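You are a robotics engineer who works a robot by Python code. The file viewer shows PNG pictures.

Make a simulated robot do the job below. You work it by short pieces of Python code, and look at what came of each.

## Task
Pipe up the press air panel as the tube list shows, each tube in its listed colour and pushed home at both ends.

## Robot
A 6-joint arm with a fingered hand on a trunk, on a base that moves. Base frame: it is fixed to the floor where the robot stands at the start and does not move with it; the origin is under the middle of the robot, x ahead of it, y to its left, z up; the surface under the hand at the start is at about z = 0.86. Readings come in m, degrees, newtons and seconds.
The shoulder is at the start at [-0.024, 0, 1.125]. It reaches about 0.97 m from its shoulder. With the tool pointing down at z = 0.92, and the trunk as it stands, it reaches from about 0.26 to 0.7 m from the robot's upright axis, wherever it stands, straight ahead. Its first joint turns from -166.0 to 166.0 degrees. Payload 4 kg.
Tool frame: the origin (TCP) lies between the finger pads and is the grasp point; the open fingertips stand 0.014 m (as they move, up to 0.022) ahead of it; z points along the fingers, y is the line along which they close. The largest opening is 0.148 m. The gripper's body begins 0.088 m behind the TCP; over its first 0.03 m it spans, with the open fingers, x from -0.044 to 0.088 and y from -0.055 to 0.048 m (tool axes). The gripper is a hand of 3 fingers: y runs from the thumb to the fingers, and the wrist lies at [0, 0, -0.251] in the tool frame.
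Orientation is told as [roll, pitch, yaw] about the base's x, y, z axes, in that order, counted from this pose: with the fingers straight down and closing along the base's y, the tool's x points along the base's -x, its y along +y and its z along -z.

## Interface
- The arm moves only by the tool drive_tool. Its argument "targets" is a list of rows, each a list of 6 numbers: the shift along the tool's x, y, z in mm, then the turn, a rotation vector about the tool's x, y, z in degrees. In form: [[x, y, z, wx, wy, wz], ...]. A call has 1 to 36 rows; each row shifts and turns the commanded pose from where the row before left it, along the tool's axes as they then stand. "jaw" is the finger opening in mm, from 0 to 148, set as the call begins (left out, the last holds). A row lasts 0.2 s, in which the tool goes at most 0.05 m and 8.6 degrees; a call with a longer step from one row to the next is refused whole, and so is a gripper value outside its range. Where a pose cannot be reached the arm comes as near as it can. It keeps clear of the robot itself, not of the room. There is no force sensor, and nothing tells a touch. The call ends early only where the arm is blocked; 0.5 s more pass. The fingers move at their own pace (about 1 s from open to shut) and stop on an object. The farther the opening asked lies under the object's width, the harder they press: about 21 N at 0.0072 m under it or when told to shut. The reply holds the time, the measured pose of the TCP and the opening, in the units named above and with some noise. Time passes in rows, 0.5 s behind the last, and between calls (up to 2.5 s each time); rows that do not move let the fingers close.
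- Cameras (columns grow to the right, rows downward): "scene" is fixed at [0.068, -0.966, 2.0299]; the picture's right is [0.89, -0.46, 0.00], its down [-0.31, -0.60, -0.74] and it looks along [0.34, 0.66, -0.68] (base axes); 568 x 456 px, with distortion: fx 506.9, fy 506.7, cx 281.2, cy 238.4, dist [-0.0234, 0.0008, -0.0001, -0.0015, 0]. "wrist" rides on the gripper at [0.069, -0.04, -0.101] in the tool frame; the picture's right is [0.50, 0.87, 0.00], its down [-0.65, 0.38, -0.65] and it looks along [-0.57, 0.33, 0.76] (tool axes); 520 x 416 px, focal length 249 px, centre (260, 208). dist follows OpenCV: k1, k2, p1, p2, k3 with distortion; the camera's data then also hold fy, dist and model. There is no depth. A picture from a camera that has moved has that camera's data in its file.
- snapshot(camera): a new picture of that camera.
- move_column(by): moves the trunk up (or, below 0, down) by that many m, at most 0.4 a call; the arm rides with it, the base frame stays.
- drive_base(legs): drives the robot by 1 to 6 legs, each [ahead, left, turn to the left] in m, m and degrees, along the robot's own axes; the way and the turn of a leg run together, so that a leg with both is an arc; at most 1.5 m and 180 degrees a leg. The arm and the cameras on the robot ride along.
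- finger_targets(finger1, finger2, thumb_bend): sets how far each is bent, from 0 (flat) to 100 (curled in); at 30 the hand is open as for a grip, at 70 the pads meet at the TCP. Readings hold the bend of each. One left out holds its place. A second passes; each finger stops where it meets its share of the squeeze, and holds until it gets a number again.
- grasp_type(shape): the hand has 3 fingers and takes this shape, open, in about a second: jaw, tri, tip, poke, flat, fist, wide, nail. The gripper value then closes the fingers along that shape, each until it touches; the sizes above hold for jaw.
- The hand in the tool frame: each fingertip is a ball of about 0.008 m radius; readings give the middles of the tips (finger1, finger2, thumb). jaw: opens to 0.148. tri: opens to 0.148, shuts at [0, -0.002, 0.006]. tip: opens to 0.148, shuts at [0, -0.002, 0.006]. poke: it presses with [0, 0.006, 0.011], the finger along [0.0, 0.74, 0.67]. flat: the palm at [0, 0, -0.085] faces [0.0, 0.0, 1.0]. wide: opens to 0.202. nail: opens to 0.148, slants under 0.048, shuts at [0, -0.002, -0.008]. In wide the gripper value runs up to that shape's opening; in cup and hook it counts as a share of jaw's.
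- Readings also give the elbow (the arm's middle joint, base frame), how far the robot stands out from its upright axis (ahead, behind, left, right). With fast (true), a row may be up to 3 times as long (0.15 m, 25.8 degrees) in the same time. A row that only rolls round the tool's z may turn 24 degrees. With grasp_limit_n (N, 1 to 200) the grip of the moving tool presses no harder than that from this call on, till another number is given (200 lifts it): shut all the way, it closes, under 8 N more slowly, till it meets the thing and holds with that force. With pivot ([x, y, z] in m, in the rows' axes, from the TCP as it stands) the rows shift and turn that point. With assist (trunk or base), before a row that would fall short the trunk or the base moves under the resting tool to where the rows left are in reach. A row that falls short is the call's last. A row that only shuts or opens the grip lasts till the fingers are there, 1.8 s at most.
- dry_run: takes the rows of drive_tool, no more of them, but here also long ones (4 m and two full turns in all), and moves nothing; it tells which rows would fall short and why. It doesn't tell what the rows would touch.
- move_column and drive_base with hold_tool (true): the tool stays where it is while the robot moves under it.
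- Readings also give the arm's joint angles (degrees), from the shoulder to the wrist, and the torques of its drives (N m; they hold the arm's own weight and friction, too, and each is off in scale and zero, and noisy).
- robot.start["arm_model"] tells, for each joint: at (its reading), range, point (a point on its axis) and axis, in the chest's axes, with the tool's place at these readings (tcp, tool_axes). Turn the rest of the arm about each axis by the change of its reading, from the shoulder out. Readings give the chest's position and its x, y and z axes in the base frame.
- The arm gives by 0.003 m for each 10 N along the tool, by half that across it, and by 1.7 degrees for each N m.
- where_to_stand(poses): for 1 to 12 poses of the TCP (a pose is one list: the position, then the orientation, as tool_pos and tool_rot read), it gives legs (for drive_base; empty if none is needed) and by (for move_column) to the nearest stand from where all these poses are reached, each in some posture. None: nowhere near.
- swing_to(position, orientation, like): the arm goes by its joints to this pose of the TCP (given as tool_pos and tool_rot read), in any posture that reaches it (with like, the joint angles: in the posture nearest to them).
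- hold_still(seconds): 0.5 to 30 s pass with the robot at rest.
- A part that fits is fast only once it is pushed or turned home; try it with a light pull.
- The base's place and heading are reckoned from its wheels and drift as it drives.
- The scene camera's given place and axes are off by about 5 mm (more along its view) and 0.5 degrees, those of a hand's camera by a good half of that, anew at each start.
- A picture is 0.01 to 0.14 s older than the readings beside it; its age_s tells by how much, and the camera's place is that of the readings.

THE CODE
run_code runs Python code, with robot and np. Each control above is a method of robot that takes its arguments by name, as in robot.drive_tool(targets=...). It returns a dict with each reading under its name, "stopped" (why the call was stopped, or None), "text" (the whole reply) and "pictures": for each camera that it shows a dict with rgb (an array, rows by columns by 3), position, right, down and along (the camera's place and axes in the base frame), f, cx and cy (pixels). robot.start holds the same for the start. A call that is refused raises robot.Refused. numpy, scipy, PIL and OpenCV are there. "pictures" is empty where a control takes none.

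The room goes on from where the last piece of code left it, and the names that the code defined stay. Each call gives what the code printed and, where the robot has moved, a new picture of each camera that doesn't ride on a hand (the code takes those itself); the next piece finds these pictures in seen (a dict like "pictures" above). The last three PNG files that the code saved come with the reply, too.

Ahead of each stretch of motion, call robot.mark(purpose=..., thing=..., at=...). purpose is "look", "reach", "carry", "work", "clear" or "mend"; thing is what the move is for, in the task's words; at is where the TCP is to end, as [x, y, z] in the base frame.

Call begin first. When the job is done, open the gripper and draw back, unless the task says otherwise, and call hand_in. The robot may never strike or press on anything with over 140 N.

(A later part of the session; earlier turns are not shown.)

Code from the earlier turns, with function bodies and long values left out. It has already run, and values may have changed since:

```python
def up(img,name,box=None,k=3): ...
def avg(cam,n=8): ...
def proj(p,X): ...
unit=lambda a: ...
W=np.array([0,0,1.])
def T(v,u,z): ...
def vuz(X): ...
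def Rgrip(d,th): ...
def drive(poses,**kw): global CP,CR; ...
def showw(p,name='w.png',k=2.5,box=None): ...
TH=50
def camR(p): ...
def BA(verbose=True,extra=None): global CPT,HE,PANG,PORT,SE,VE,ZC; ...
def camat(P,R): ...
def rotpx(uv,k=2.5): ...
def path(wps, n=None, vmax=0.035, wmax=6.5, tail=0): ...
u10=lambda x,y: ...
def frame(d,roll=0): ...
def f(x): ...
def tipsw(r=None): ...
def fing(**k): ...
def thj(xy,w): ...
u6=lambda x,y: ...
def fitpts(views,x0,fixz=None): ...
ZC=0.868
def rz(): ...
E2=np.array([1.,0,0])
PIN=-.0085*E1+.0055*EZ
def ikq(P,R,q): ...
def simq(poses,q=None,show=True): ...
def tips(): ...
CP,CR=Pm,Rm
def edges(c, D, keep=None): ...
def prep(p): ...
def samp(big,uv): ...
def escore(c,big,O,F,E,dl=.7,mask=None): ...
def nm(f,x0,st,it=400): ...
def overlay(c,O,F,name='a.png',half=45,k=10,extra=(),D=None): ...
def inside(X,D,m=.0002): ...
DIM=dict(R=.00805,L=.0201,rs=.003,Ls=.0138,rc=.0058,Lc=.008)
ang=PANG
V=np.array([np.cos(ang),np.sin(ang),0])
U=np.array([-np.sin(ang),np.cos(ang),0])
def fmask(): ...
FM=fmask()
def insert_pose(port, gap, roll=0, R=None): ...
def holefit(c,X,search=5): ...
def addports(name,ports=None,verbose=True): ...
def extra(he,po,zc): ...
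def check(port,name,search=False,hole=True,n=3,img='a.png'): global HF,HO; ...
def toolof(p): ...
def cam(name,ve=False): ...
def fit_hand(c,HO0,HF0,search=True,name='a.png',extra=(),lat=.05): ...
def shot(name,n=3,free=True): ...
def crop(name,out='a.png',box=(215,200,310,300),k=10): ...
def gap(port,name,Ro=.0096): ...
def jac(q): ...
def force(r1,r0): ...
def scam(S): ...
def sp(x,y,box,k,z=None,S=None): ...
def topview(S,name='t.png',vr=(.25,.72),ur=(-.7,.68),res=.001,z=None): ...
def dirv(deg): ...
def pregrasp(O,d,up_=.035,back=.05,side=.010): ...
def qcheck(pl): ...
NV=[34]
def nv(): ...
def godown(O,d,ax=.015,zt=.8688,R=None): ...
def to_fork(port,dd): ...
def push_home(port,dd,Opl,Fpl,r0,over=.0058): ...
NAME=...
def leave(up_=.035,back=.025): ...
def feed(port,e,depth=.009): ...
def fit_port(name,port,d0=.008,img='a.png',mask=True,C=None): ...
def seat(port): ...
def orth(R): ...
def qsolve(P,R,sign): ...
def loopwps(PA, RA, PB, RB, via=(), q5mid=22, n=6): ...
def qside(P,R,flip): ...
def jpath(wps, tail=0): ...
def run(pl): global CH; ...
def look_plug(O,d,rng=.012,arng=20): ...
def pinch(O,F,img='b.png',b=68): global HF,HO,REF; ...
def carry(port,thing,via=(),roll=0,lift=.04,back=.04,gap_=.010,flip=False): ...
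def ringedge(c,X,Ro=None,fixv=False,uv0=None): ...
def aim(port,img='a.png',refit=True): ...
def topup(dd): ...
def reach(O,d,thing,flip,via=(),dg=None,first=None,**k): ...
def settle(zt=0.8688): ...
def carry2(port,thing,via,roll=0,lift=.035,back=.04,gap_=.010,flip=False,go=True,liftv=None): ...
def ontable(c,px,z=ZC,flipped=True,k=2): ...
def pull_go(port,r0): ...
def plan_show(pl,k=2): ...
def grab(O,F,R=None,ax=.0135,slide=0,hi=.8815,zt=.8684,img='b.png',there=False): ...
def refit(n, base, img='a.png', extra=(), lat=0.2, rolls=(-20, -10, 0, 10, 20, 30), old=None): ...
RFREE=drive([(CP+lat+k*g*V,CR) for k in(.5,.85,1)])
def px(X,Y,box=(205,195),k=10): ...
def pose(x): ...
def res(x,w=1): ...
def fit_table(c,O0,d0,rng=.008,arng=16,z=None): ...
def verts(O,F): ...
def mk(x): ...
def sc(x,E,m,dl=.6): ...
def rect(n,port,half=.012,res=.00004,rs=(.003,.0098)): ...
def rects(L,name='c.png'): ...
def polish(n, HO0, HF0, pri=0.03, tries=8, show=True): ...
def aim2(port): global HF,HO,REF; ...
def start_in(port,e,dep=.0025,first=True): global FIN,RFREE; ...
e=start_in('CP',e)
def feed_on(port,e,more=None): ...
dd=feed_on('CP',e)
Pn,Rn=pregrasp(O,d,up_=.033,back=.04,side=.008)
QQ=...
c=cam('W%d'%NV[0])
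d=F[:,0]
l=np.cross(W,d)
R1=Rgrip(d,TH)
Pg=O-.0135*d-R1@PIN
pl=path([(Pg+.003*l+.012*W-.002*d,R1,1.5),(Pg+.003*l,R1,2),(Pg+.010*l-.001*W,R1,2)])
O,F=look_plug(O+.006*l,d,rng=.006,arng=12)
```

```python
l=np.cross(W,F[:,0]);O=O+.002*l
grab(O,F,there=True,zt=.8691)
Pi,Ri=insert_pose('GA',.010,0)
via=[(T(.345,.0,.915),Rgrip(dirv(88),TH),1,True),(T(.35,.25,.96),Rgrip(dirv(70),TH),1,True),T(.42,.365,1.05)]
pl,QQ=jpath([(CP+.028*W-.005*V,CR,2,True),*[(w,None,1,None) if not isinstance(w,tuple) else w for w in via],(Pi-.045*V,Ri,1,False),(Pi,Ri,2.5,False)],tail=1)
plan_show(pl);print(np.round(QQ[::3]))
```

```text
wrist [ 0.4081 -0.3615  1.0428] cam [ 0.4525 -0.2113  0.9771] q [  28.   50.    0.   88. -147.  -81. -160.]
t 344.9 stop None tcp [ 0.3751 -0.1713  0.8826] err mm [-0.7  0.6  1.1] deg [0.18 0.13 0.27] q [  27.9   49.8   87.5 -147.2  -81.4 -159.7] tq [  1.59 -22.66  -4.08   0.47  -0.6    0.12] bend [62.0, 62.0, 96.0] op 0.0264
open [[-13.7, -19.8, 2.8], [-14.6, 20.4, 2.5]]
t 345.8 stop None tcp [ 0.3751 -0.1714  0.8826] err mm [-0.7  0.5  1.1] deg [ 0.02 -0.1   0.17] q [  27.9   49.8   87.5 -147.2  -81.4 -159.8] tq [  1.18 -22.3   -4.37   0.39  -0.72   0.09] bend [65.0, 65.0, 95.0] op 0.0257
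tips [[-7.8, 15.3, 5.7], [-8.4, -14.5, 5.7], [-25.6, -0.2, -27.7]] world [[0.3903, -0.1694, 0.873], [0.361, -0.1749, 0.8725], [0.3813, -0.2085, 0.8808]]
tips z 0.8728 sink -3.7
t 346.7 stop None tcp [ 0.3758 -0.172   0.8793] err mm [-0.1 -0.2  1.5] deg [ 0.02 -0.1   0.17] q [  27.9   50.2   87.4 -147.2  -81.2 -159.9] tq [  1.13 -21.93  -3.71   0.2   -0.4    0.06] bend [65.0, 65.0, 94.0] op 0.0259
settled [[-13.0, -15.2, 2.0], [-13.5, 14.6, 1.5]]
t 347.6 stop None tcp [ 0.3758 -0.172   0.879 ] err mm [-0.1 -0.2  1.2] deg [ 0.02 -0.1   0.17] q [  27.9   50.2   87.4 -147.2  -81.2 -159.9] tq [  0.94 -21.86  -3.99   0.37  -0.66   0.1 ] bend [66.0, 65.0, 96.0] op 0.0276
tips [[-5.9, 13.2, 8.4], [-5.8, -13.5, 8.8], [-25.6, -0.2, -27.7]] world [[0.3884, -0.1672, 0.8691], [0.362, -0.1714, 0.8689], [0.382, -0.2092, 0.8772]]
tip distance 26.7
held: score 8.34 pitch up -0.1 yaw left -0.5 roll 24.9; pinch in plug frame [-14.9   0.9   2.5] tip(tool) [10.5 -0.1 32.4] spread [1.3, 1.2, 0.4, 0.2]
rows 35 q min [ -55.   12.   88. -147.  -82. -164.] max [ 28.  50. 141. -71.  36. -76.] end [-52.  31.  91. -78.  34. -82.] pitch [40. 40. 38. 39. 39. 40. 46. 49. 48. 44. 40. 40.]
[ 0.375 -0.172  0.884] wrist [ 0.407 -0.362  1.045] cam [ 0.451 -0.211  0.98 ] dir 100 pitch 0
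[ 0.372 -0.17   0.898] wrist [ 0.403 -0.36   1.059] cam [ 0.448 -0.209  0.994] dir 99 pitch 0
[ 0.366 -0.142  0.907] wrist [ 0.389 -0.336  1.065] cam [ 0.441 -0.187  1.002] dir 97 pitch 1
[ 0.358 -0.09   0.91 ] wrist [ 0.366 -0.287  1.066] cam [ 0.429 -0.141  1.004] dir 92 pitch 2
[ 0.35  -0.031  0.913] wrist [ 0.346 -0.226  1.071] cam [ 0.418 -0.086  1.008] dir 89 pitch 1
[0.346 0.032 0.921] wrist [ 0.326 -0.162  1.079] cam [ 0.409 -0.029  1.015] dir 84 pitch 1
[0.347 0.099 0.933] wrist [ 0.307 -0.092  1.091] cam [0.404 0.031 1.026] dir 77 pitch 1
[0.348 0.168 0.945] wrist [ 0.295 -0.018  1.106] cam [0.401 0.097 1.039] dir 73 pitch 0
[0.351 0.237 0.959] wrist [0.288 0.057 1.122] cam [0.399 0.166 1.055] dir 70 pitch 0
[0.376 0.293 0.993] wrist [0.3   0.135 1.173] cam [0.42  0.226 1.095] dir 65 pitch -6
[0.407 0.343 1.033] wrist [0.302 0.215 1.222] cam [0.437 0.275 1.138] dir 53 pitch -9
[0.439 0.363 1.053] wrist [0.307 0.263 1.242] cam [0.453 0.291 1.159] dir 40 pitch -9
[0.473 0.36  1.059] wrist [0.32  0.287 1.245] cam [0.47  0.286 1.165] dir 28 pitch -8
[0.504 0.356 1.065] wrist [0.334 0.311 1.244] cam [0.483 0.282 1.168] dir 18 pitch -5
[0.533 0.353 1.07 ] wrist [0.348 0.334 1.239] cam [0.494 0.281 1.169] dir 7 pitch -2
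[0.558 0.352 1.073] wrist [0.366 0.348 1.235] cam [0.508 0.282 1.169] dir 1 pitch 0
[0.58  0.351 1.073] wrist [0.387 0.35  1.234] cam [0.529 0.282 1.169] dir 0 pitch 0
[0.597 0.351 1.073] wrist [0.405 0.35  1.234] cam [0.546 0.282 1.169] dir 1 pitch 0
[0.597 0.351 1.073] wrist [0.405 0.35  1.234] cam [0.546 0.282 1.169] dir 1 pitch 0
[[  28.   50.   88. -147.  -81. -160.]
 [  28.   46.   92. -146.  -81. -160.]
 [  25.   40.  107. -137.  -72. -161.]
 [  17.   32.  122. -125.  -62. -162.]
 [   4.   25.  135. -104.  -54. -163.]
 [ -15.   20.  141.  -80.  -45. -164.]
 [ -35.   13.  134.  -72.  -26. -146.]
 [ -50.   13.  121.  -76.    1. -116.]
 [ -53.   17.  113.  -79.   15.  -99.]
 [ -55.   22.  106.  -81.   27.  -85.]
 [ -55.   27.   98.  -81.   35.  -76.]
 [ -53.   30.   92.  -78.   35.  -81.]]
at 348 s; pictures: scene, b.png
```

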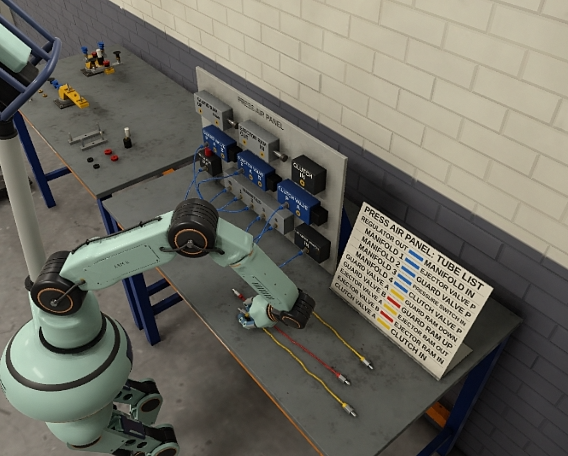

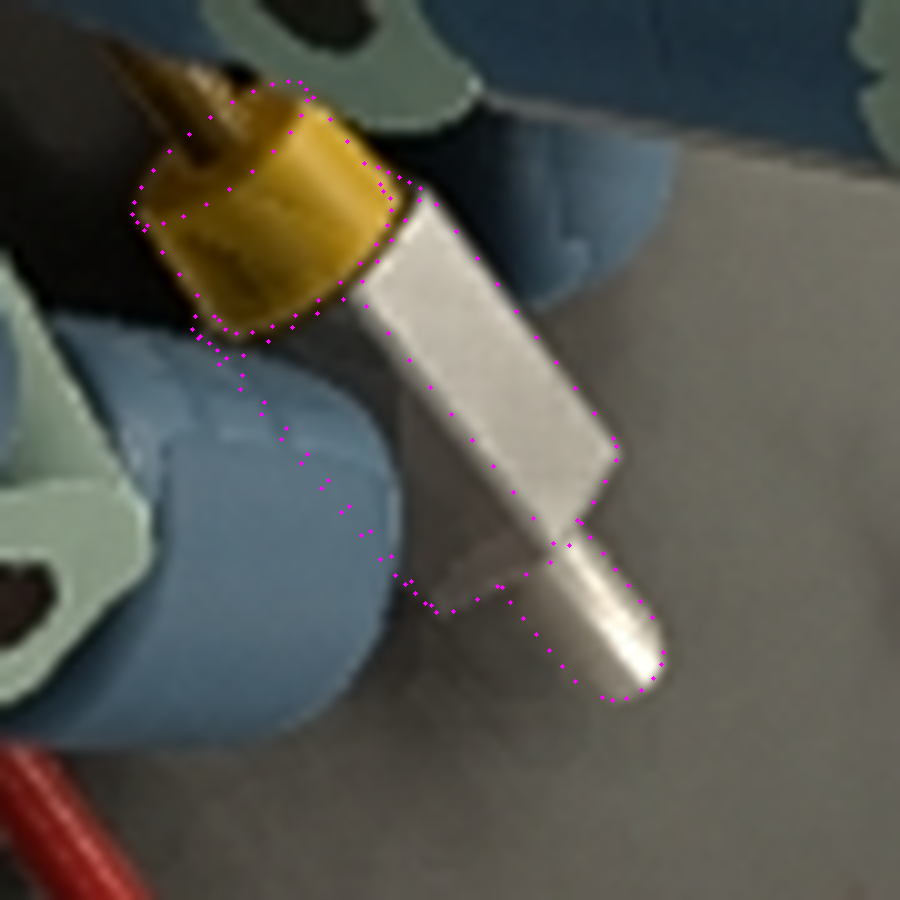

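```python
robot.mark(purpose='carry',thing='yellow tube, first end to '+NAME['GA'],at=[float(x) for x in Pi])
run(pl);tips();e=aim2('GA')
showw(cam('W%d'%NV[0]),k=2)
S=avg('scene',3);up(S['rgb'],'s.png',(130,110,300,300),5)
```

```text
t 355.6 stop None tcp [0.5962 0.3512 1.0726] err mm [-1.  -0.3 -0.6] deg [ 0.2  -0.07  0.06] q [-52.4  30.8  90.7 -77.3  34.3 -82.3] tq [ -2.14 -20.44  -6.97  -0.44   0.18   0.1 ] bend [66.0, 65.0, 95.0] op 0.0273
tips [[-5.9, 13.2, 8.4], [-6.3, -14.0, 8.8], [-25.6, -0.2, -27.7]] world [[0.599, 0.3381, 1.0626], [0.5988, 0.3653, 1.0622], [0.5585, 0.351, 1.0707]]
score 7.77 pitch 1.2 yaw 0.7 roll -32 pinch [-14.4   0.3   1.4] tip(tool) [11.4 -0.4 30.8]
score 7.75 pitch 4.8 yaw -0.9 roll 26 pinch [-14.8  -0.1   2.5] tip(tool) [12.2 -0.  30.6]
score 7.75 pitch 4.5 yaw -0.7 roll 26 pinch [-14.6   0.1   2.3] tip(tool) [12.2 -0.  30.5]
score 7.71 pitch 1.2 yaw 0.5 roll -32 pinch [-14.4   0.3   1.3] tip(tool) [11.4 -0.3 30.7]
 7.35 pitch 1.5 yaw 0.5 [-14.5   0.3   1.6] [11.5 -0.4 30.8]
 7.35 pitch 1.5 yaw 0.5 [-14.5   0.3   1.5] [11.5 -0.4 30.8]
 7.34 pitch 1.9 yaw 0.1 [-14.8  -0.2   2.1] [11.4 -0.6 31.4]
 7.34 pitch 1.9 yaw 0.2 [-14.9  -0.2   2.3] [11.4 -0.7 31.5]
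W163 ring R 9.76 n 72 ring-map [-0.1 -0.1 -0.9] size-plane -0.2 tip shift [0. 0. 0.] 
port - tip mm [11.21 -1.08 -2.33] axis left 1.0 up 1.9 deg
at 357 s; pictures: scene, a.png, w.png, s.png
```

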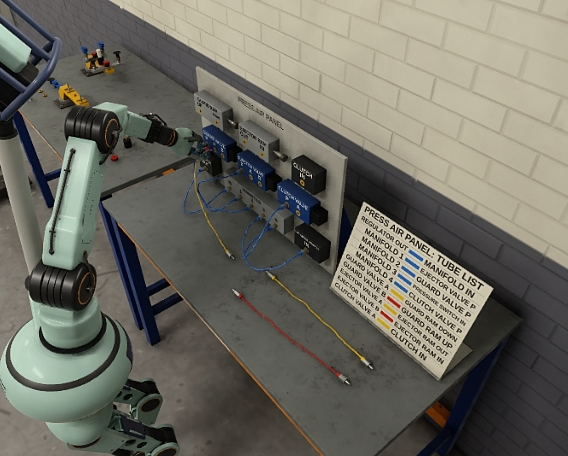

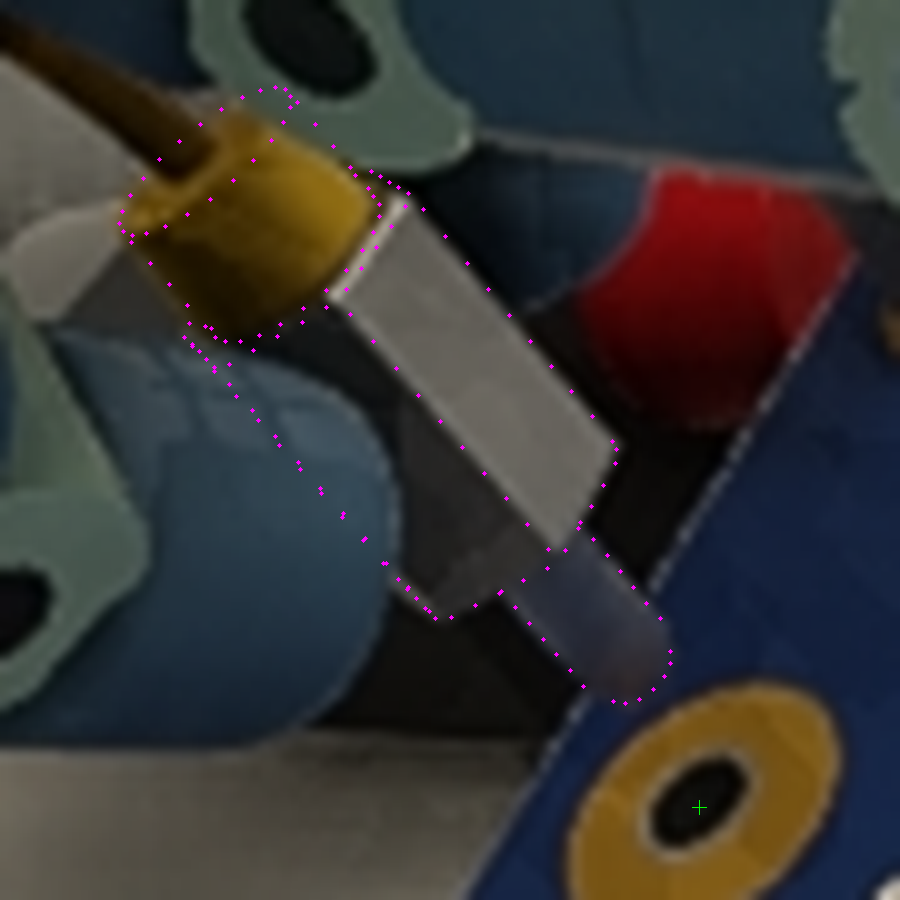

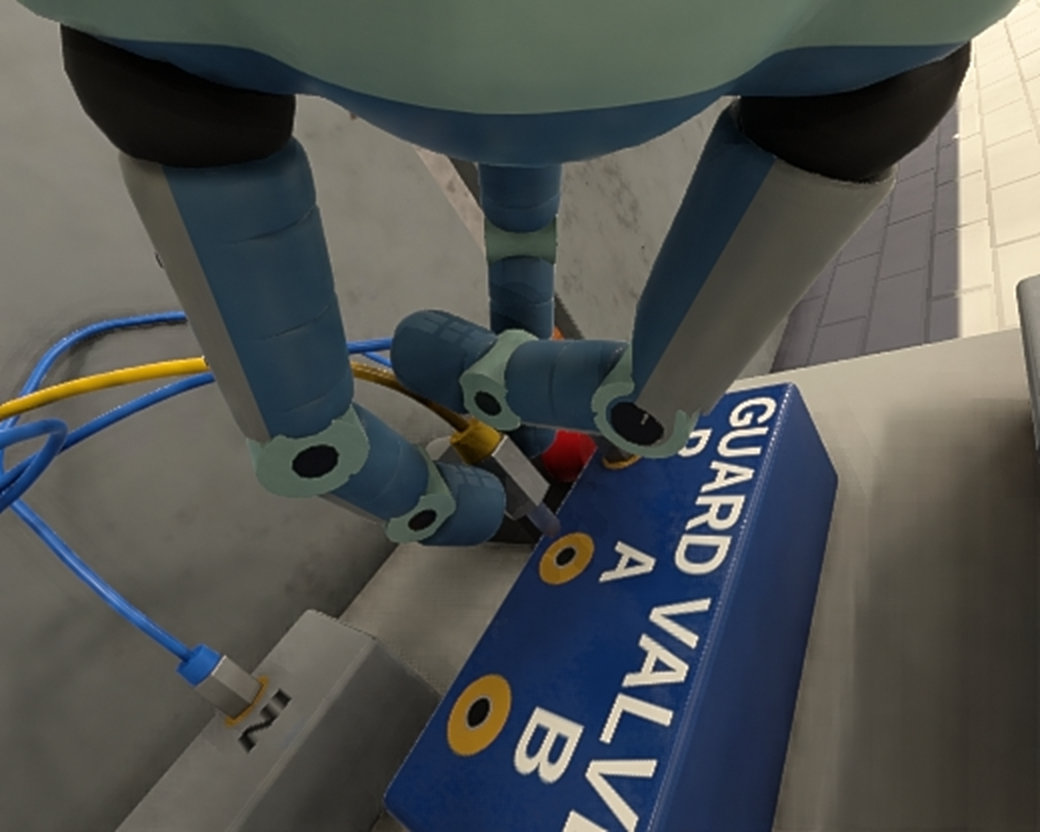

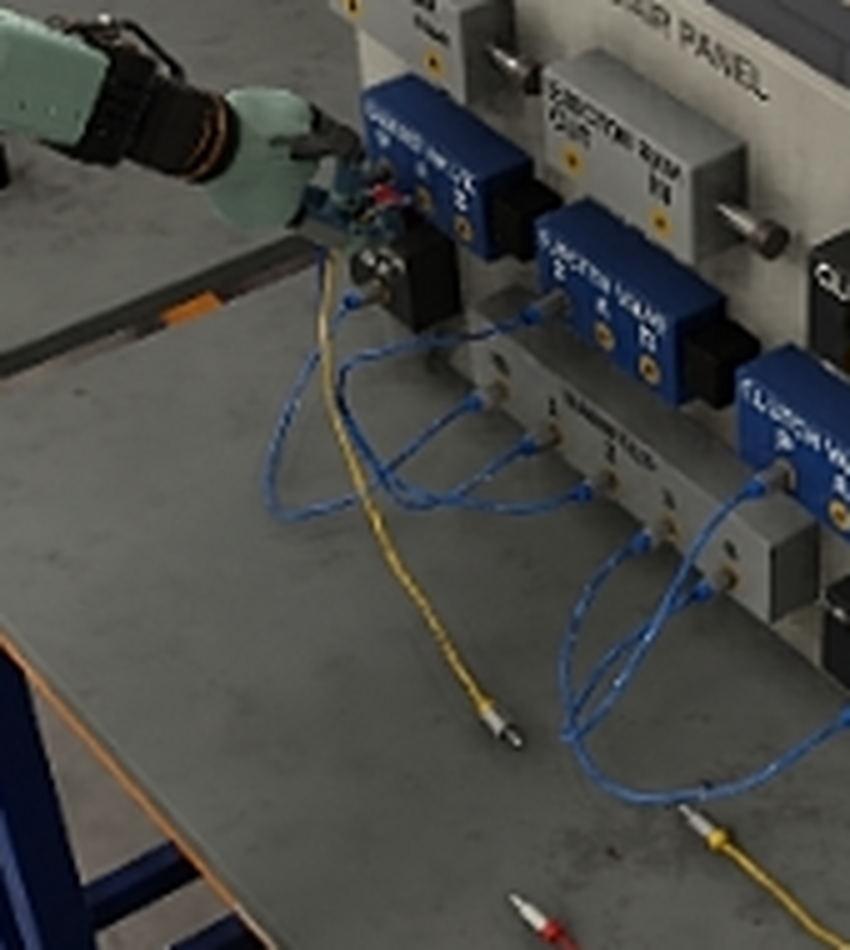

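```python
e=start_in('GA',e)
```

```text
t 357.5 stop None tcp [0.6059 0.3512 1.0726] err mm [-0.7  0.8  1.7] deg [0.2  0.13 0.06] q [-51.6  31.7  89.2 -76.5  33.9 -83.7] tq [ -1.71 -20.87  -7.25  -0.47   0.1    0.12] bend [66.0, 65.0, 96.0] op 0.0272
W164 ring R 9.76 n 64 ring-map [-0.   0.2 -0. ] size-plane -0.1 tip shift [0. 0. 0.] 
port - tip mm [ 1.81 -0.02 -0.33] axis left 1.0 up 1.8 deg
t 358.4 stop None tcp [0.6102 0.3514 1.0712] err mm [-0.8  1.   0.5] deg [0.1  0.03 0.06] q [-51.3  32.3  88.3 -76.1  33.7 -84.4] tq [ -1.28 -20.92  -8.05  -0.52   0.18   0.04] bend [66.0, 65.0, 95.0] op 0.0272
force [ 0.9 -0.2  0.3]
tips [[-5.9, 13.2, 8.4], [-6.3, -14.0, 8.8], [-25.6, -0.2, -27.7]] world [[0.613, 0.3382, 1.0613], [0.6127, 0.3654, 1.0607], [0.5725, 0.3512, 1.0693]]
W165 ring R 9.79 n 63 ring-map [-0.2  0.1  0.5] size-plane -0.4 tip shift [0. 0. 0.] 
port - tip mm [-3.14 -0.29  0.82] axis left 1.0 up 1.9 deg
W164 [ 0.56  0.45 -0.7 ]
W165 [ 0.54  0.45 -0.71]
at 359 s; pictures: scene, c.png, b.png, a.png
```

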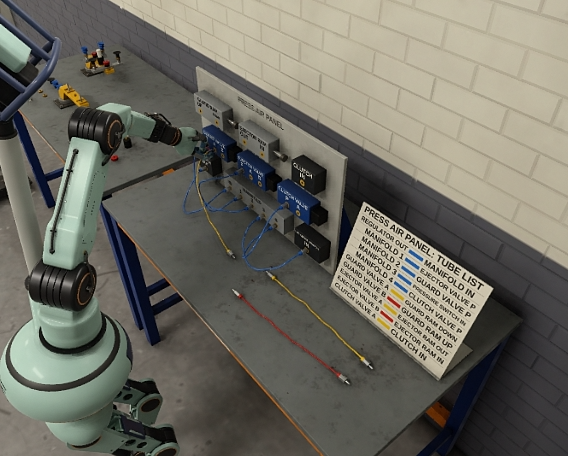

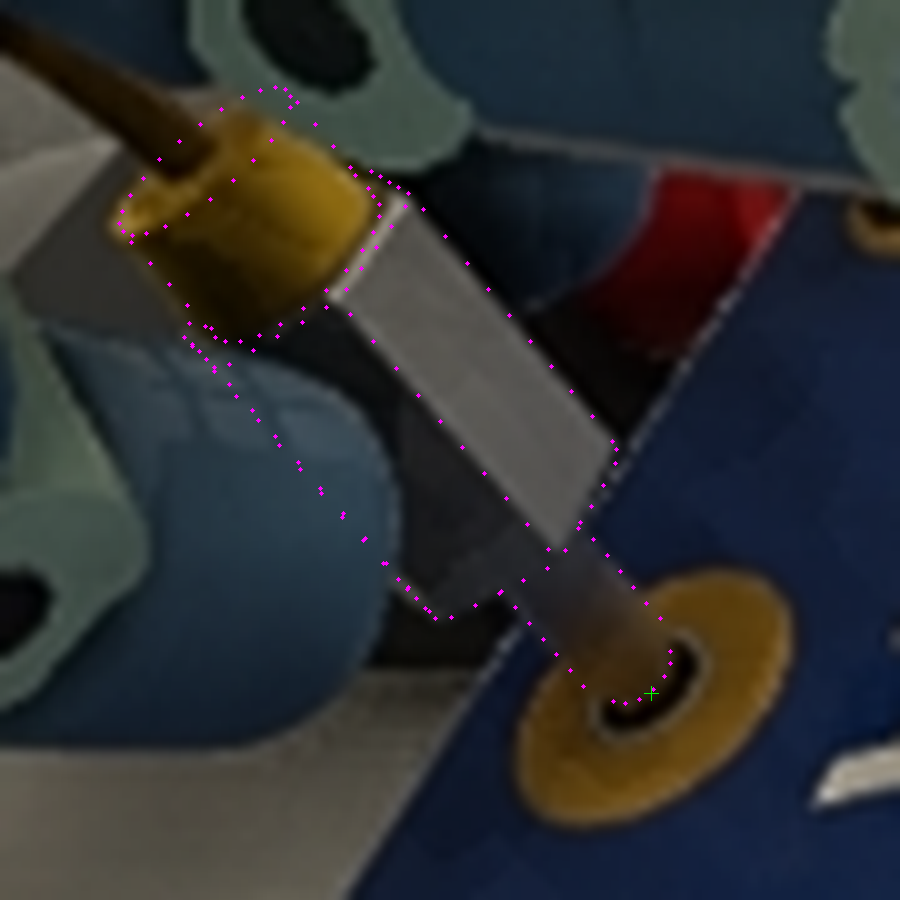

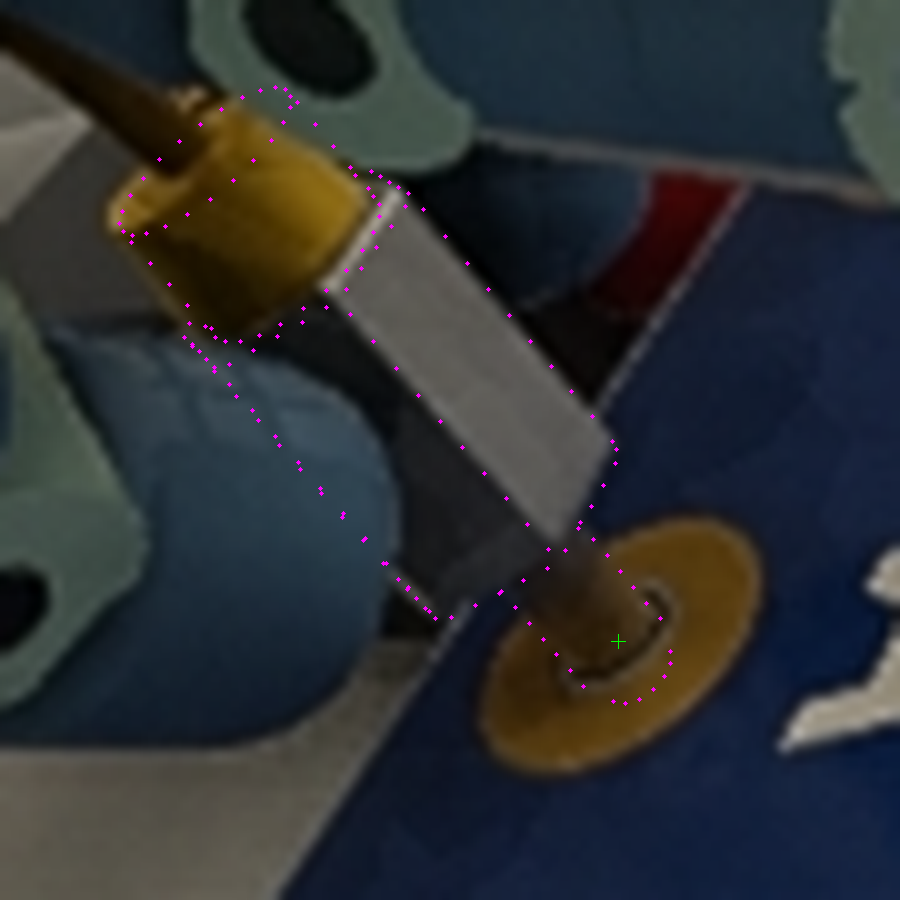

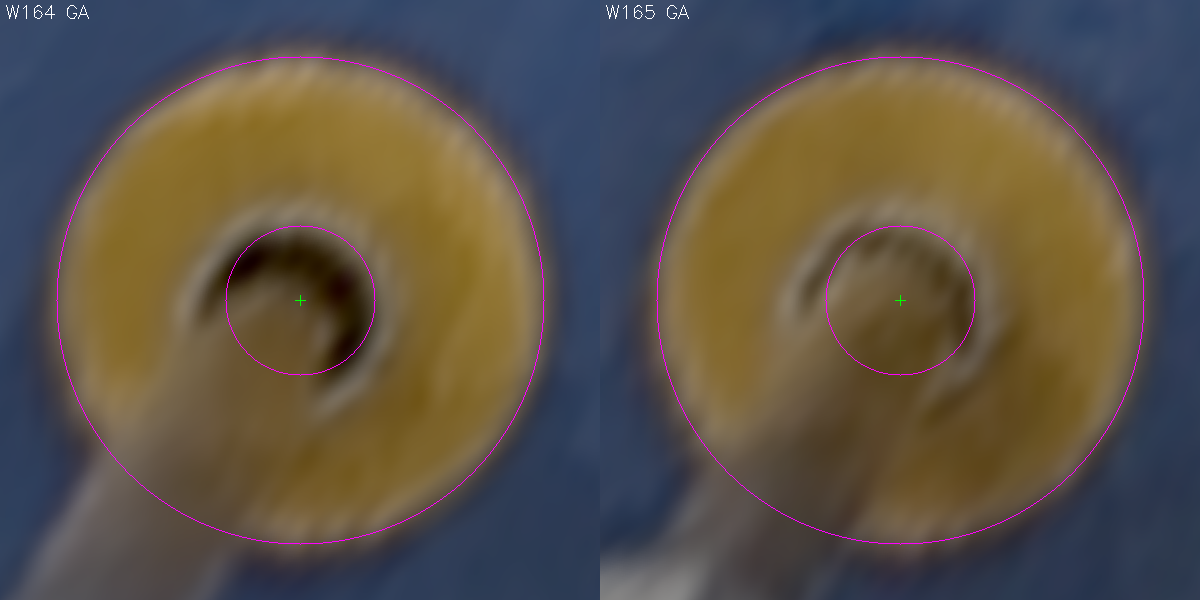

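```python
dd=feed_on('GA',e)
if .004<dd<.0082: S=seat('GA')
```

```text
W165 shoulder off face 11.6 mm roll,pitch,yaw [-33.2  -3.9   1.4] score 7.49 pinch in plug [-13.8   0.3   1.8] ring-map [-0.   0.2  0.2]
t 359.8 stop None tcp [0.6144 0.3509 1.0724] err mm [-3.   0.6  0.7] deg [-0.    0.13  0.06] q [-51.   32.6  87.2 -74.9  33.6 -85.9] tq [ -0.05 -20.49  -8.66  -0.9    0.06   0.13] bend [66.0, 65.0, 95.0] op 0.0264
fed 6.6 force [ 5.8  0.5 -0.8]
tips [[-6.3, 13.5, 8.3], [-9.1, -13.4, 7.5], [-25.6, -0.2, -27.7]] world [[0.6169, 0.3374, 1.0622], [0.6142, 0.3643, 1.0606], [0.5768, 0.3507, 1.0706]]
W166 shoulder off face 8.3 mm roll,pitch,yaw [-32.9  -4.    1.9] score 7.62 pinch in plug [-15.   -1.3   3.6] ring-map [-0.   1.4 -1.2]
at 361 s; pictures: scene, c.png, a.png
```

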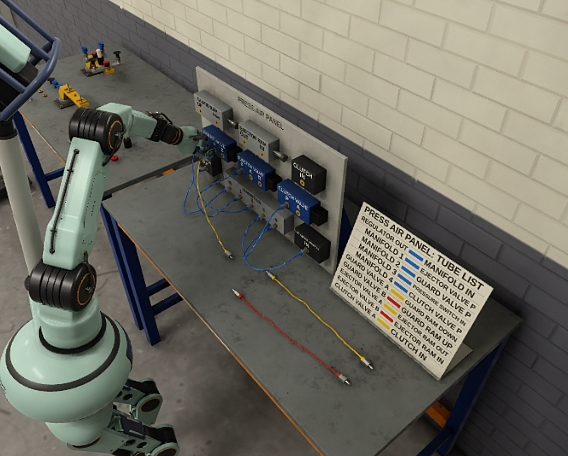

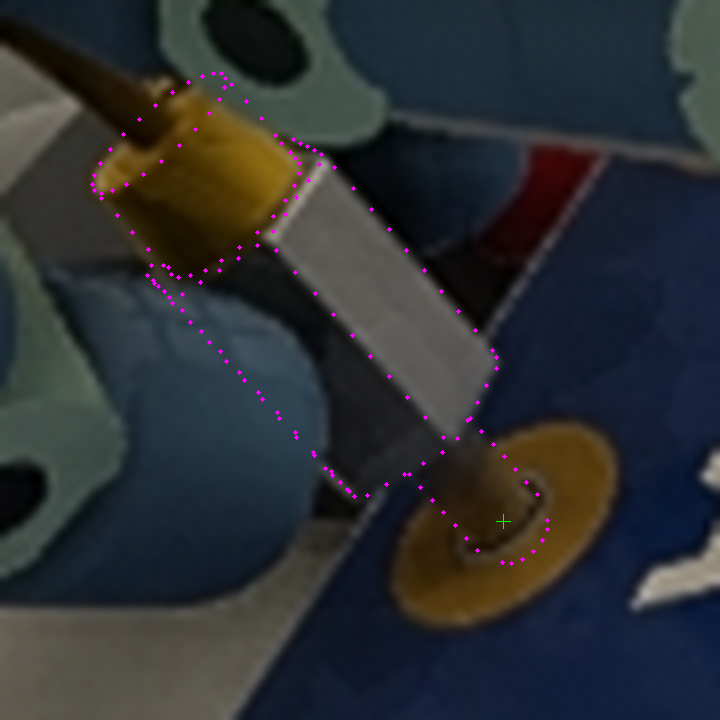

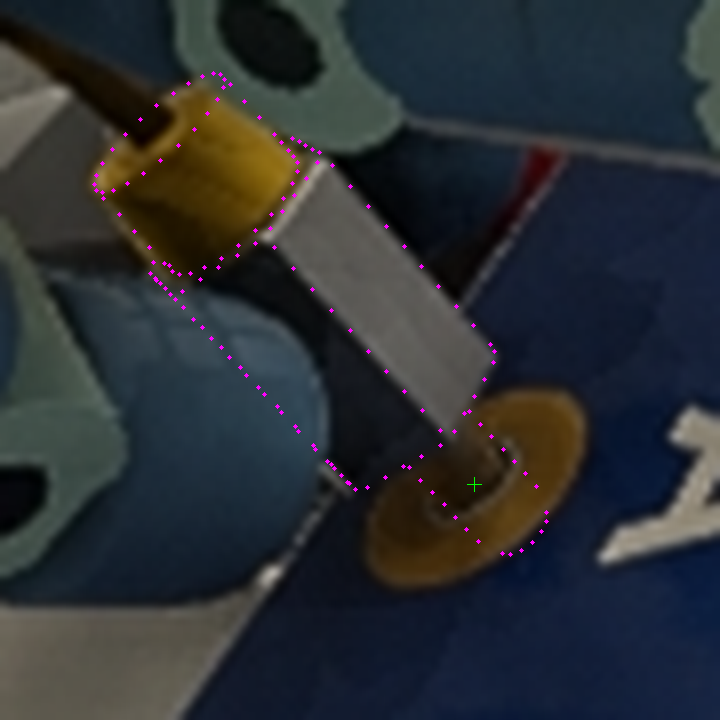

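```python
S=seat('GA')
```

```text
t 362.0 stop None tcp [0.6168 0.3501 1.0713] err mm [-0.6 -0.1 -0.4] deg [0.2  0.03 0.06] q [-50.9  32.8  87.  -75.2  33.5 -85.7] tq [ -2.1  -21.06  -7.1   -0.36   0.18   0.08] bend [62.0, 62.0, 95.0] op 0.0261
tips [[-10.8, 18.7, 6.3], [-11.3, -18.2, 6.1], [-25.6, -0.2, -27.7]] world [[0.6149, 0.3315, 1.0589], [0.6141, 0.3684, 1.0588], [0.5792, 0.3499, 1.0694]]
W167 shoulder off face 7.6 mm roll,pitch,yaw [27.  -5.4  1.3] score 7.24 pinch in plug [-16.2  -1.    0.7] ring-map [-0.  -0.3 -0.2]
to fork [-25.2   1.   -4.4]
t 363.0 stop None tcp [0.5934 0.3513 1.0657] err mm [ 1.   0.  -1.5] deg [0.2  0.03 0.16] q [-52.5  30.9  91.9 -79.2  34.2 -79.9] tq [ -1.52 -19.95  -7.21  -0.33   0.26  -0.01] bend [62.0, 62.0, 96.0] op 0.026
t 364.2 stop None tcp [0.5929 0.3512 1.0656] err mm [ 0.6 -0.1 -1.6] deg [0.2  0.03 0.06] q [-52.5  30.9  92.  -79.2  34.2 -79.9] tq [ -1.87 -20.55  -7.42  -0.53   0.26   0.06] bend [68.0, 68.0, 98.0] op 0.0259
tips [[-5.7, 8.9, 6.6], [-4.6, -8.8, 6.9], [-25.6, -0.2, -27.7]] world [[0.5944, 0.3423, 1.057], [0.5952, 0.36, 1.0577], [0.5553, 0.351, 1.0637]]
W168 shoulder off face 8.0 mm roll,pitch,yaw [22.6 -2.9  0.2] score 7.75 pinch in plug [-36.3   0.2  -0.7] ring-map [-0.  -0.   0.3]
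t 365.6 stop None tcp [0.6014 0.3532 1.0671] err mm [-6.   2.  -0.1] deg [-0.    0.43 -0.04] q [-51.9  32.1  89.4 -76.6  34.  -83.1] tq [  2.08 -23.8  -13.69  -2.18   0.13   0.01] bend [69.0, 70.0, 96.0] op 0.03
push 15.1 mm, force [15.4  2.3  3.9]
tips [[-3.5, 9.0, 6.2], [-2.7, -6.4, 6.0], [-25.6, 0.6, -32.1]] world [[0.604, 0.3443, 1.0604], [0.6042, 0.3597, 1.0612], [0.5604, 0.3523, 1.0683]]
W169 shoulder off face 0.4 mm roll,pitch,yaw [23.5  0.5 -2.1] score 7.36 pinch in plug [-34.8  -1.2  -0.4] ring-map [-0.  -0.2  0. ]
t 366.6 stop None tcp [0.5981 0.353  1.069 ] err mm [2.7 1.8 1.8] deg [0.   0.03 0.06] q [-52.3  31.3  90.7 -78.2  34.2 -81.2] tq [ -3.16 -19.2   -5.93  -0.02  -0.07   0.15] bend [69.0, 68.0, 95.0] op 0.0287
pull [-3.2  0.9 -0.7]
t 368.0 stop None tcp [0.596  0.3537 1.0671] err mm [ 0.6  2.4 -0.1] deg [0.2  0.03 0.06] q [-52.4  31.3  90.9 -78.2  34.3 -81.1] tq [ -1.98 -20.39  -6.94  -0.38   0.2    0.08] bend [62.0, 62.0, 95.0] op 0.0276
tips [[-11.0, 18.5, 6.4], [-11.1, -19.7, 6.0], [-25.2, 0.8, -29.3]] world [[0.5941, 0.3352, 1.0545], [0.5933, 0.3734, 1.0548], [0.5574, 0.3525, 1.0666]]
W170 shoulder off face 1.0 mm roll,pitch,yaw [22.7 -0.4 -1. ] score 7.57 pinch in plug [-43.9   1.4  -4.8] ring-map [-0.  -0.6 -0.8]
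at 368 s; pictures: scene, b.png, a.png, t.png
```

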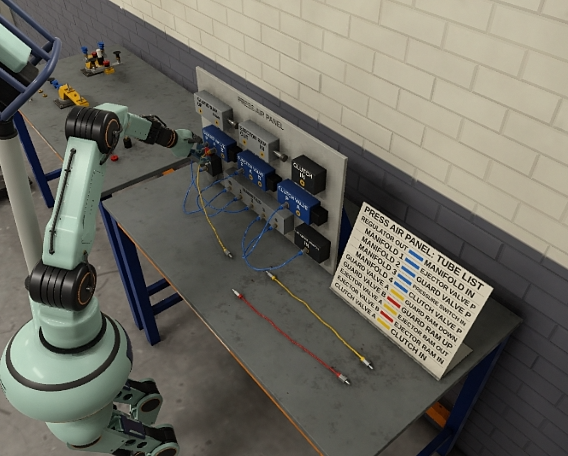

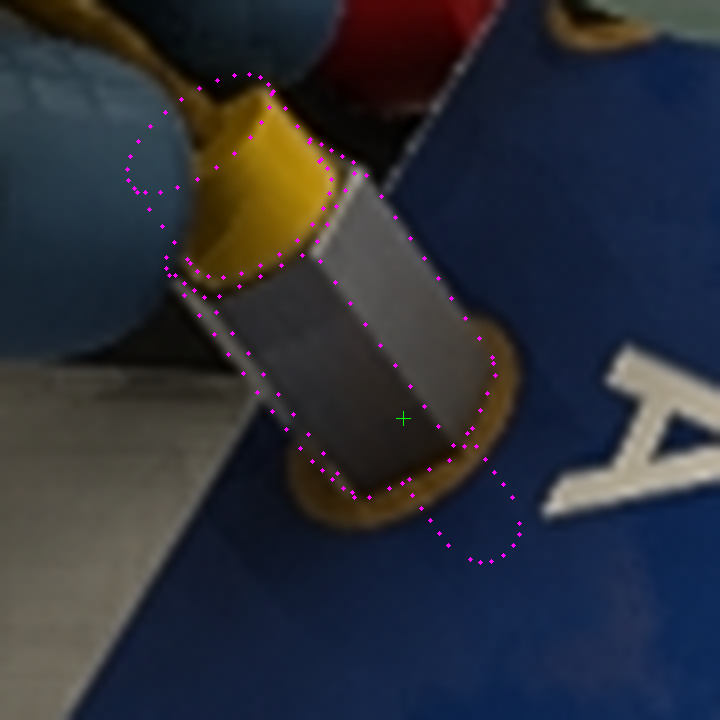

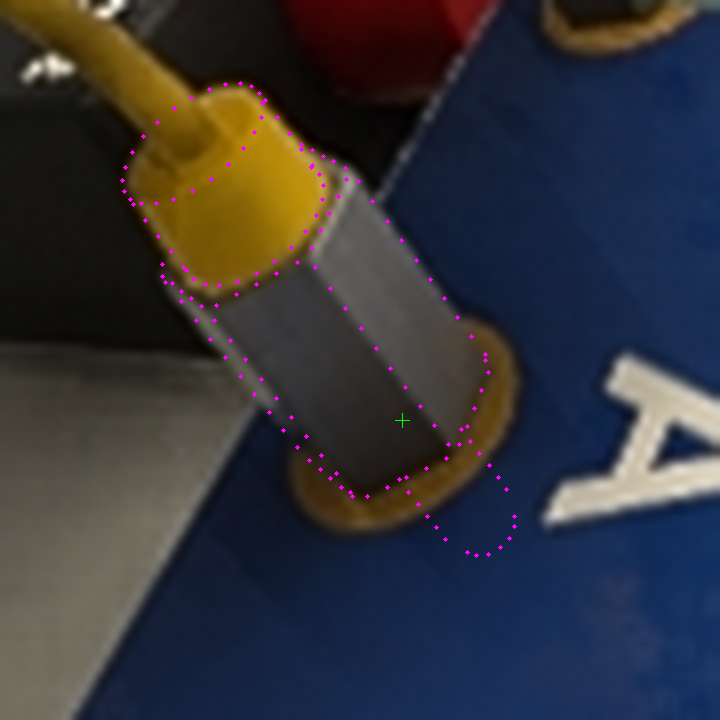

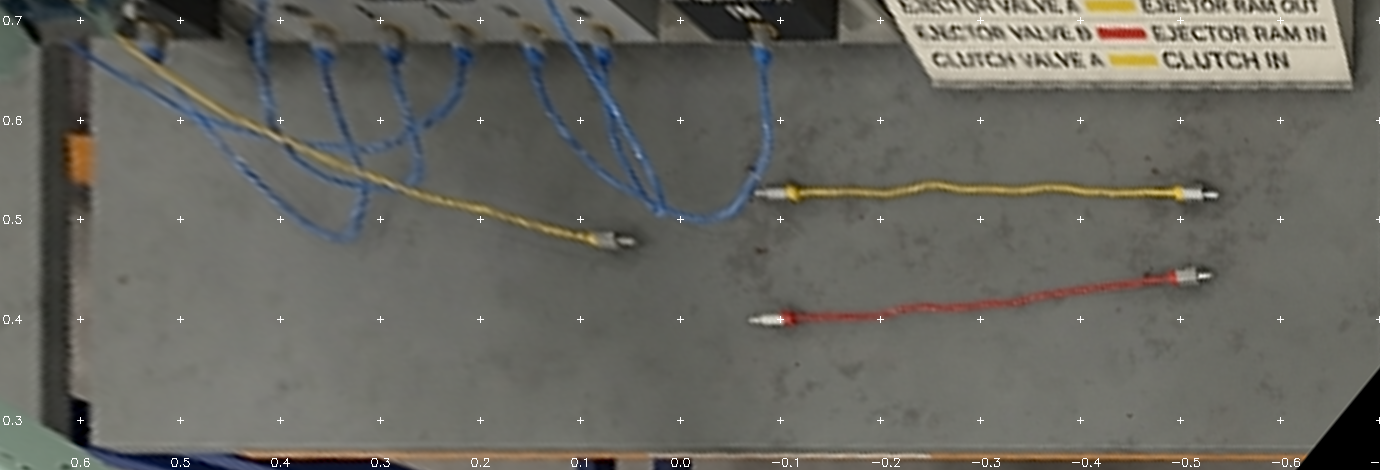

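```python
rects([('W169','GA'),('W170','GA'),('W158','CP')])
S=avg('scene',8);up(S['rgb'],'s.png',(185,195,255,275),11)
topview(S,vr=(.42,.56),ur=(-.02,.26),res=.00025)
```

```text
W169 [ 0.6   0.43 -0.67]
W170 [ 0.62  0.42 -0.66]
W158 [ 0.62  0.11 -0.78]
at 368 s; pictures: c.png, s.png, t.png
```

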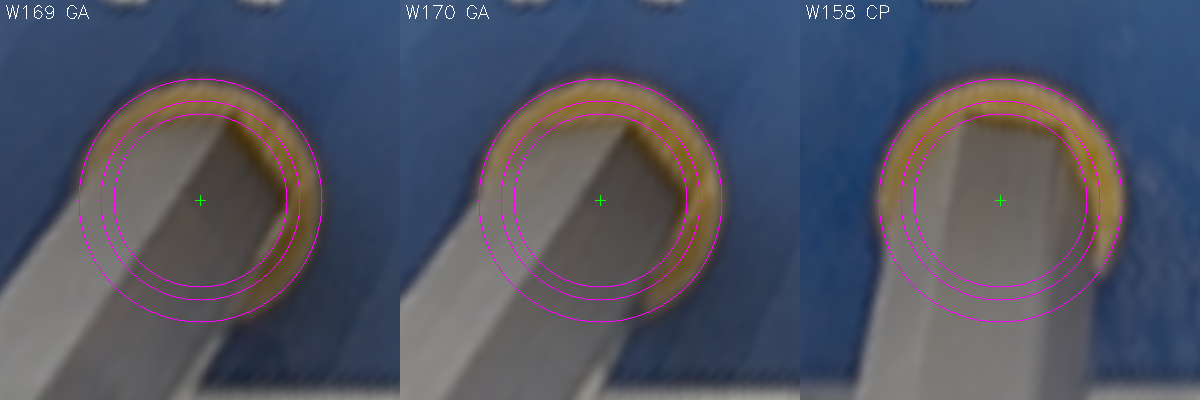

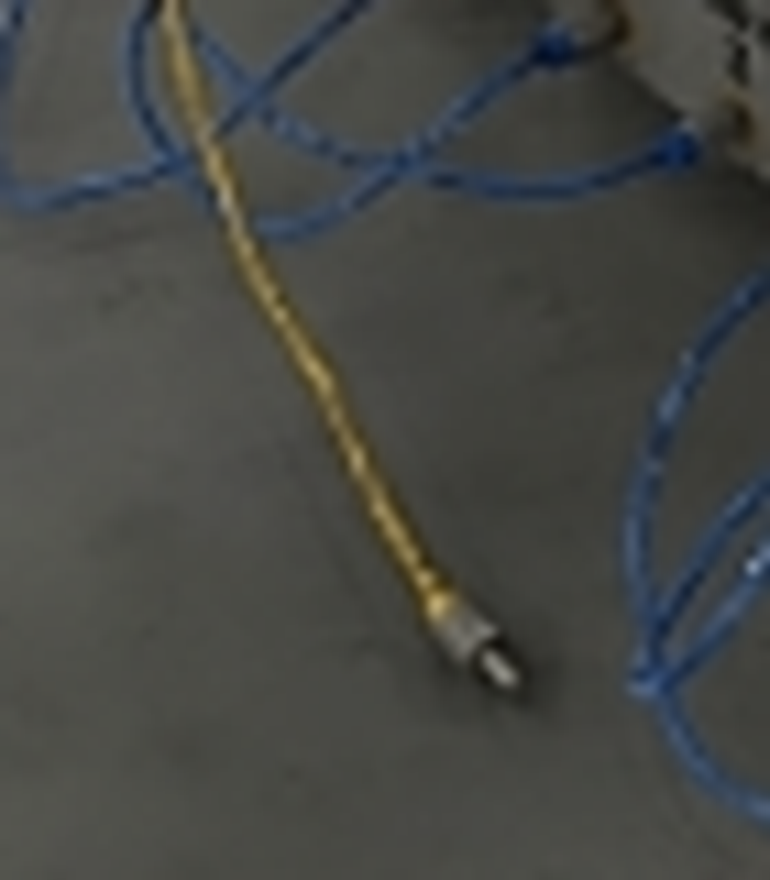

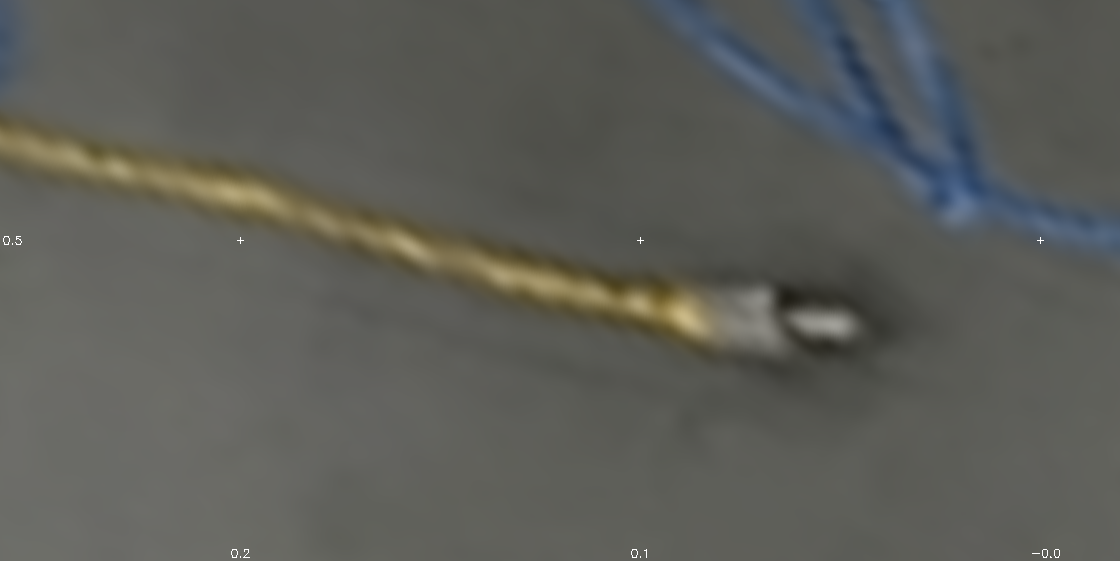

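```python
def dir3(a,p): return np.cos(np.radians(p))*dirv(a)+np.sin(np.radians(p))*W
def zrest(p):
    s,c_=np.sin(-p),np.cos(p);return .86+max(.0077*c_,.0138*s+.0025*c_)
def fit_tilt(cs,O0,d0,rng=.008,arng=12,prs=(-4,-12,-20,-28),free=False):
    cs=cs if isinstance(cs,list) else [cs];bigs=[prep(c) for c in cs];y0=np.arctan2(d0[1],d0[0])
    def pose(x):
        F=frame([np.cos(x[2])*np.cos(x[4]),np.sin(x[2])*np.cos(x[4]),np.sin(x[4])],x[3]);h=F[:,0]*.012;return np.r_[x[:2]+h[:2],zrest(x[4])+x[5]],F
    def mk(x):
        O,F=pose(x);out=[]
        for c in cs:
            E=edges((c['position']-O)@F,DIM);uv=np.round(proj(c,O+E[0]@F.T)).astype(int).clip(0,415);out.append((E,1.-FM[uv[:,1],uv[:,0]]*.0))
        return out
    def sc(x,Es,dl=.7,k=None):
        O,F=pose(x);return np.mean([escore(c,b,O,F,E,dl) for c,b,(E,m) in list(zip(cs,bigs,Es))[k:]])-(0 if free else .05*(x[5]/.001)**2)
    cand=[]
    for p in np.radians(prs):
        for ro in np.radians([0,20,-20]):
            x=np.r_[(O0-.012*unit(d0))[:2],y0,ro,p,0];Es=mk(x)
            g=sorted(((sc(x+[a,b,np.radians(t),0,0,0],Es,1.5,-1),a,b,t) for a in np.arange(-rng,rng+1e-6,.0016) for b in np.arange(-rng,rng+1e-6,.0016) for t in np.arange(-arng,arng+1,4)),reverse=True)[:1]
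            cand+=[(s,x+[a,b,np.radians(t),0,0,0]) for s,a,b,t in g]
    best=[]
    for _,y in sorted(cand,key=lambda t:-t[0])[:8]:
        for it in range(2):
            Es=mk(y);y,s=nm(lambda y:sc(y,Es),y,[.0005,.0005,.03,.08,.03,.0004],500)
        best.append((s,y))
    best.sort(key=lambda t:-t[0])
    for s,y in best[:4]: print('plug',vuz(pose(y)[0]),'dir %.1f pitch %.1f roll %.1f dz %.1f score %.2f'%(np.degrees(y[2]-ang),np.degrees(y[4]),np.degrees(y[3]),y[5]*1000,s))
    return pose(best[0][1])
O=T(.478,.062,.868);d=dir3(-90,-10);dg=dir3(-86,-10)
Rn=Rgrip(dg,TH);nn=frame(dg)[:,2];Pn=O-.014*dg-Rn@PIN+.033*nn-.04*dg+.008*(Rn@E2)
pl,QQ=jpath([(CP+.04*W-.03*V,CR,2,False),(T(.48,.27,1.11),None,1,None),(T(.455,.16,1.02),None,1,None),(Pn+.035*W,Rn,1,False),(Pn,Rn,2,False)])
plan_show(pl,2)
```

```text
rows 22 q min [-57.  15.  92. -78.  35. -83.] max [-41.  41. 108. -44.  69. -36.] end [-41.  41.  94. -45.  67. -36.] pitch [40. 41. 45. 50. 52. 51. 50. 50.]
[0.588 0.351 1.077] wrist [0.396 0.35  1.237] cam [0.537 0.282 1.172] dir 1 pitch 0
[0.569 0.349 1.099] wrist [0.377 0.349 1.26 ] cam [0.518 0.28  1.194] dir 0 pitch 0
[0.538 0.325 1.108] wrist [0.352 0.339 1.277] cam [0.482 0.258 1.202] dir -6 pitch -2
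[0.498 0.287 1.109] wrist [0.325 0.323 1.288] cam [0.435 0.225 1.203] dir -17 pitch -6
[0.475 0.249 1.093] wrist [0.321 0.312 1.281] cam [0.405 0.197 1.188] dir -28 pitch -9
[0.467 0.213 1.063] wrist [0.338 0.305 1.258] cam [0.392 0.176 1.161] dir -41 pitch -11
[0.459 0.176 1.033] wrist [0.362 0.296 1.231] cam [0.381 0.158 1.134] dir -54 pitch -12
[0.458 0.146 1.003] wrist [0.394 0.288 1.2  ] cam [0.381 0.147 1.106] dir -67 pitch -12
[0.463 0.122 0.974] wrist [0.43  0.277 1.169] cam [0.389 0.14  1.078] dir -78 pitch -11
[0.467 0.107 0.949] wrist [0.453 0.268 1.141] cam [0.395 0.136 1.052] dir -85 pitch -10
[0.467 0.106 0.928] wrist [0.456 0.267 1.12 ] cam [0.396 0.135 1.031] dir -86 pitch -10
[0.467 0.106 0.92 ] wrist [0.456 0.267 1.112] cam [0.396 0.135 1.023] dir -86 pitch -10
at 368 s; pictures: none, as the robot has not moved
```

```python
pl,QQ=jpath([(CP+.04*W-.03*V,CR,2,False),(T(.47,.27,1.115),None,1,None),(T(.445,.15,1.02),None,1,None),(Pn+.035*W,Rn,1,False),(Pn,Rn,2,False)])
robot.mark(purpose='reach',thing='yellow tube, second end',at=[float(x) for x in O-.014*d+.013*W])
run(pl);n1=nv();shot(n1,5);c=cam(n1);showw(c,k=2);O,F=fit_tilt(c,O,d,.011,12);overlay(c,O,F,k=8)
```

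```text
rows 22 q min [-57.  14.  92. -78.  35. -83.] max [-41.  41. 109. -44.  69. -36.] end [-41.  41.  94. -45.  67. -36.] pitch [40. 41. 45. 50. 52. 51. 50. 50.]
t 372.9 stop None tcp [0.4657 0.106  0.9214] err mm [-1.2  0.2  1.8] deg [-0.11  0.19 -0.09] q [-40.9  40.7  94.  -44.4  67.8 -36.6] tq [ -1.44 -21.58  -4.8   -0.29   0.59   0.02] bend [62.0, 62.0, 95.0] op 0.0262
plug [0.4787 0.0608 0.8673] dir -94.2 pitch -0.1 roll -25.7 dz -0.4 score 8.05
plug [0.4789 0.0606 0.8669] dir -94.4 pitch 0.2 roll -25.7 dz -0.8 score 8.04
plug [0.4789 0.0605 0.8668] dir -94.5 pitch 0.4 roll -25.7 dz -0.9 score 8.04
plug [0.4785 0.0608 0.8673] dir -93.9 pitch -0.4 roll 27.6 dz -0.4 score 8.04
at 373 s; pictures: scene, w.png, a.png
```

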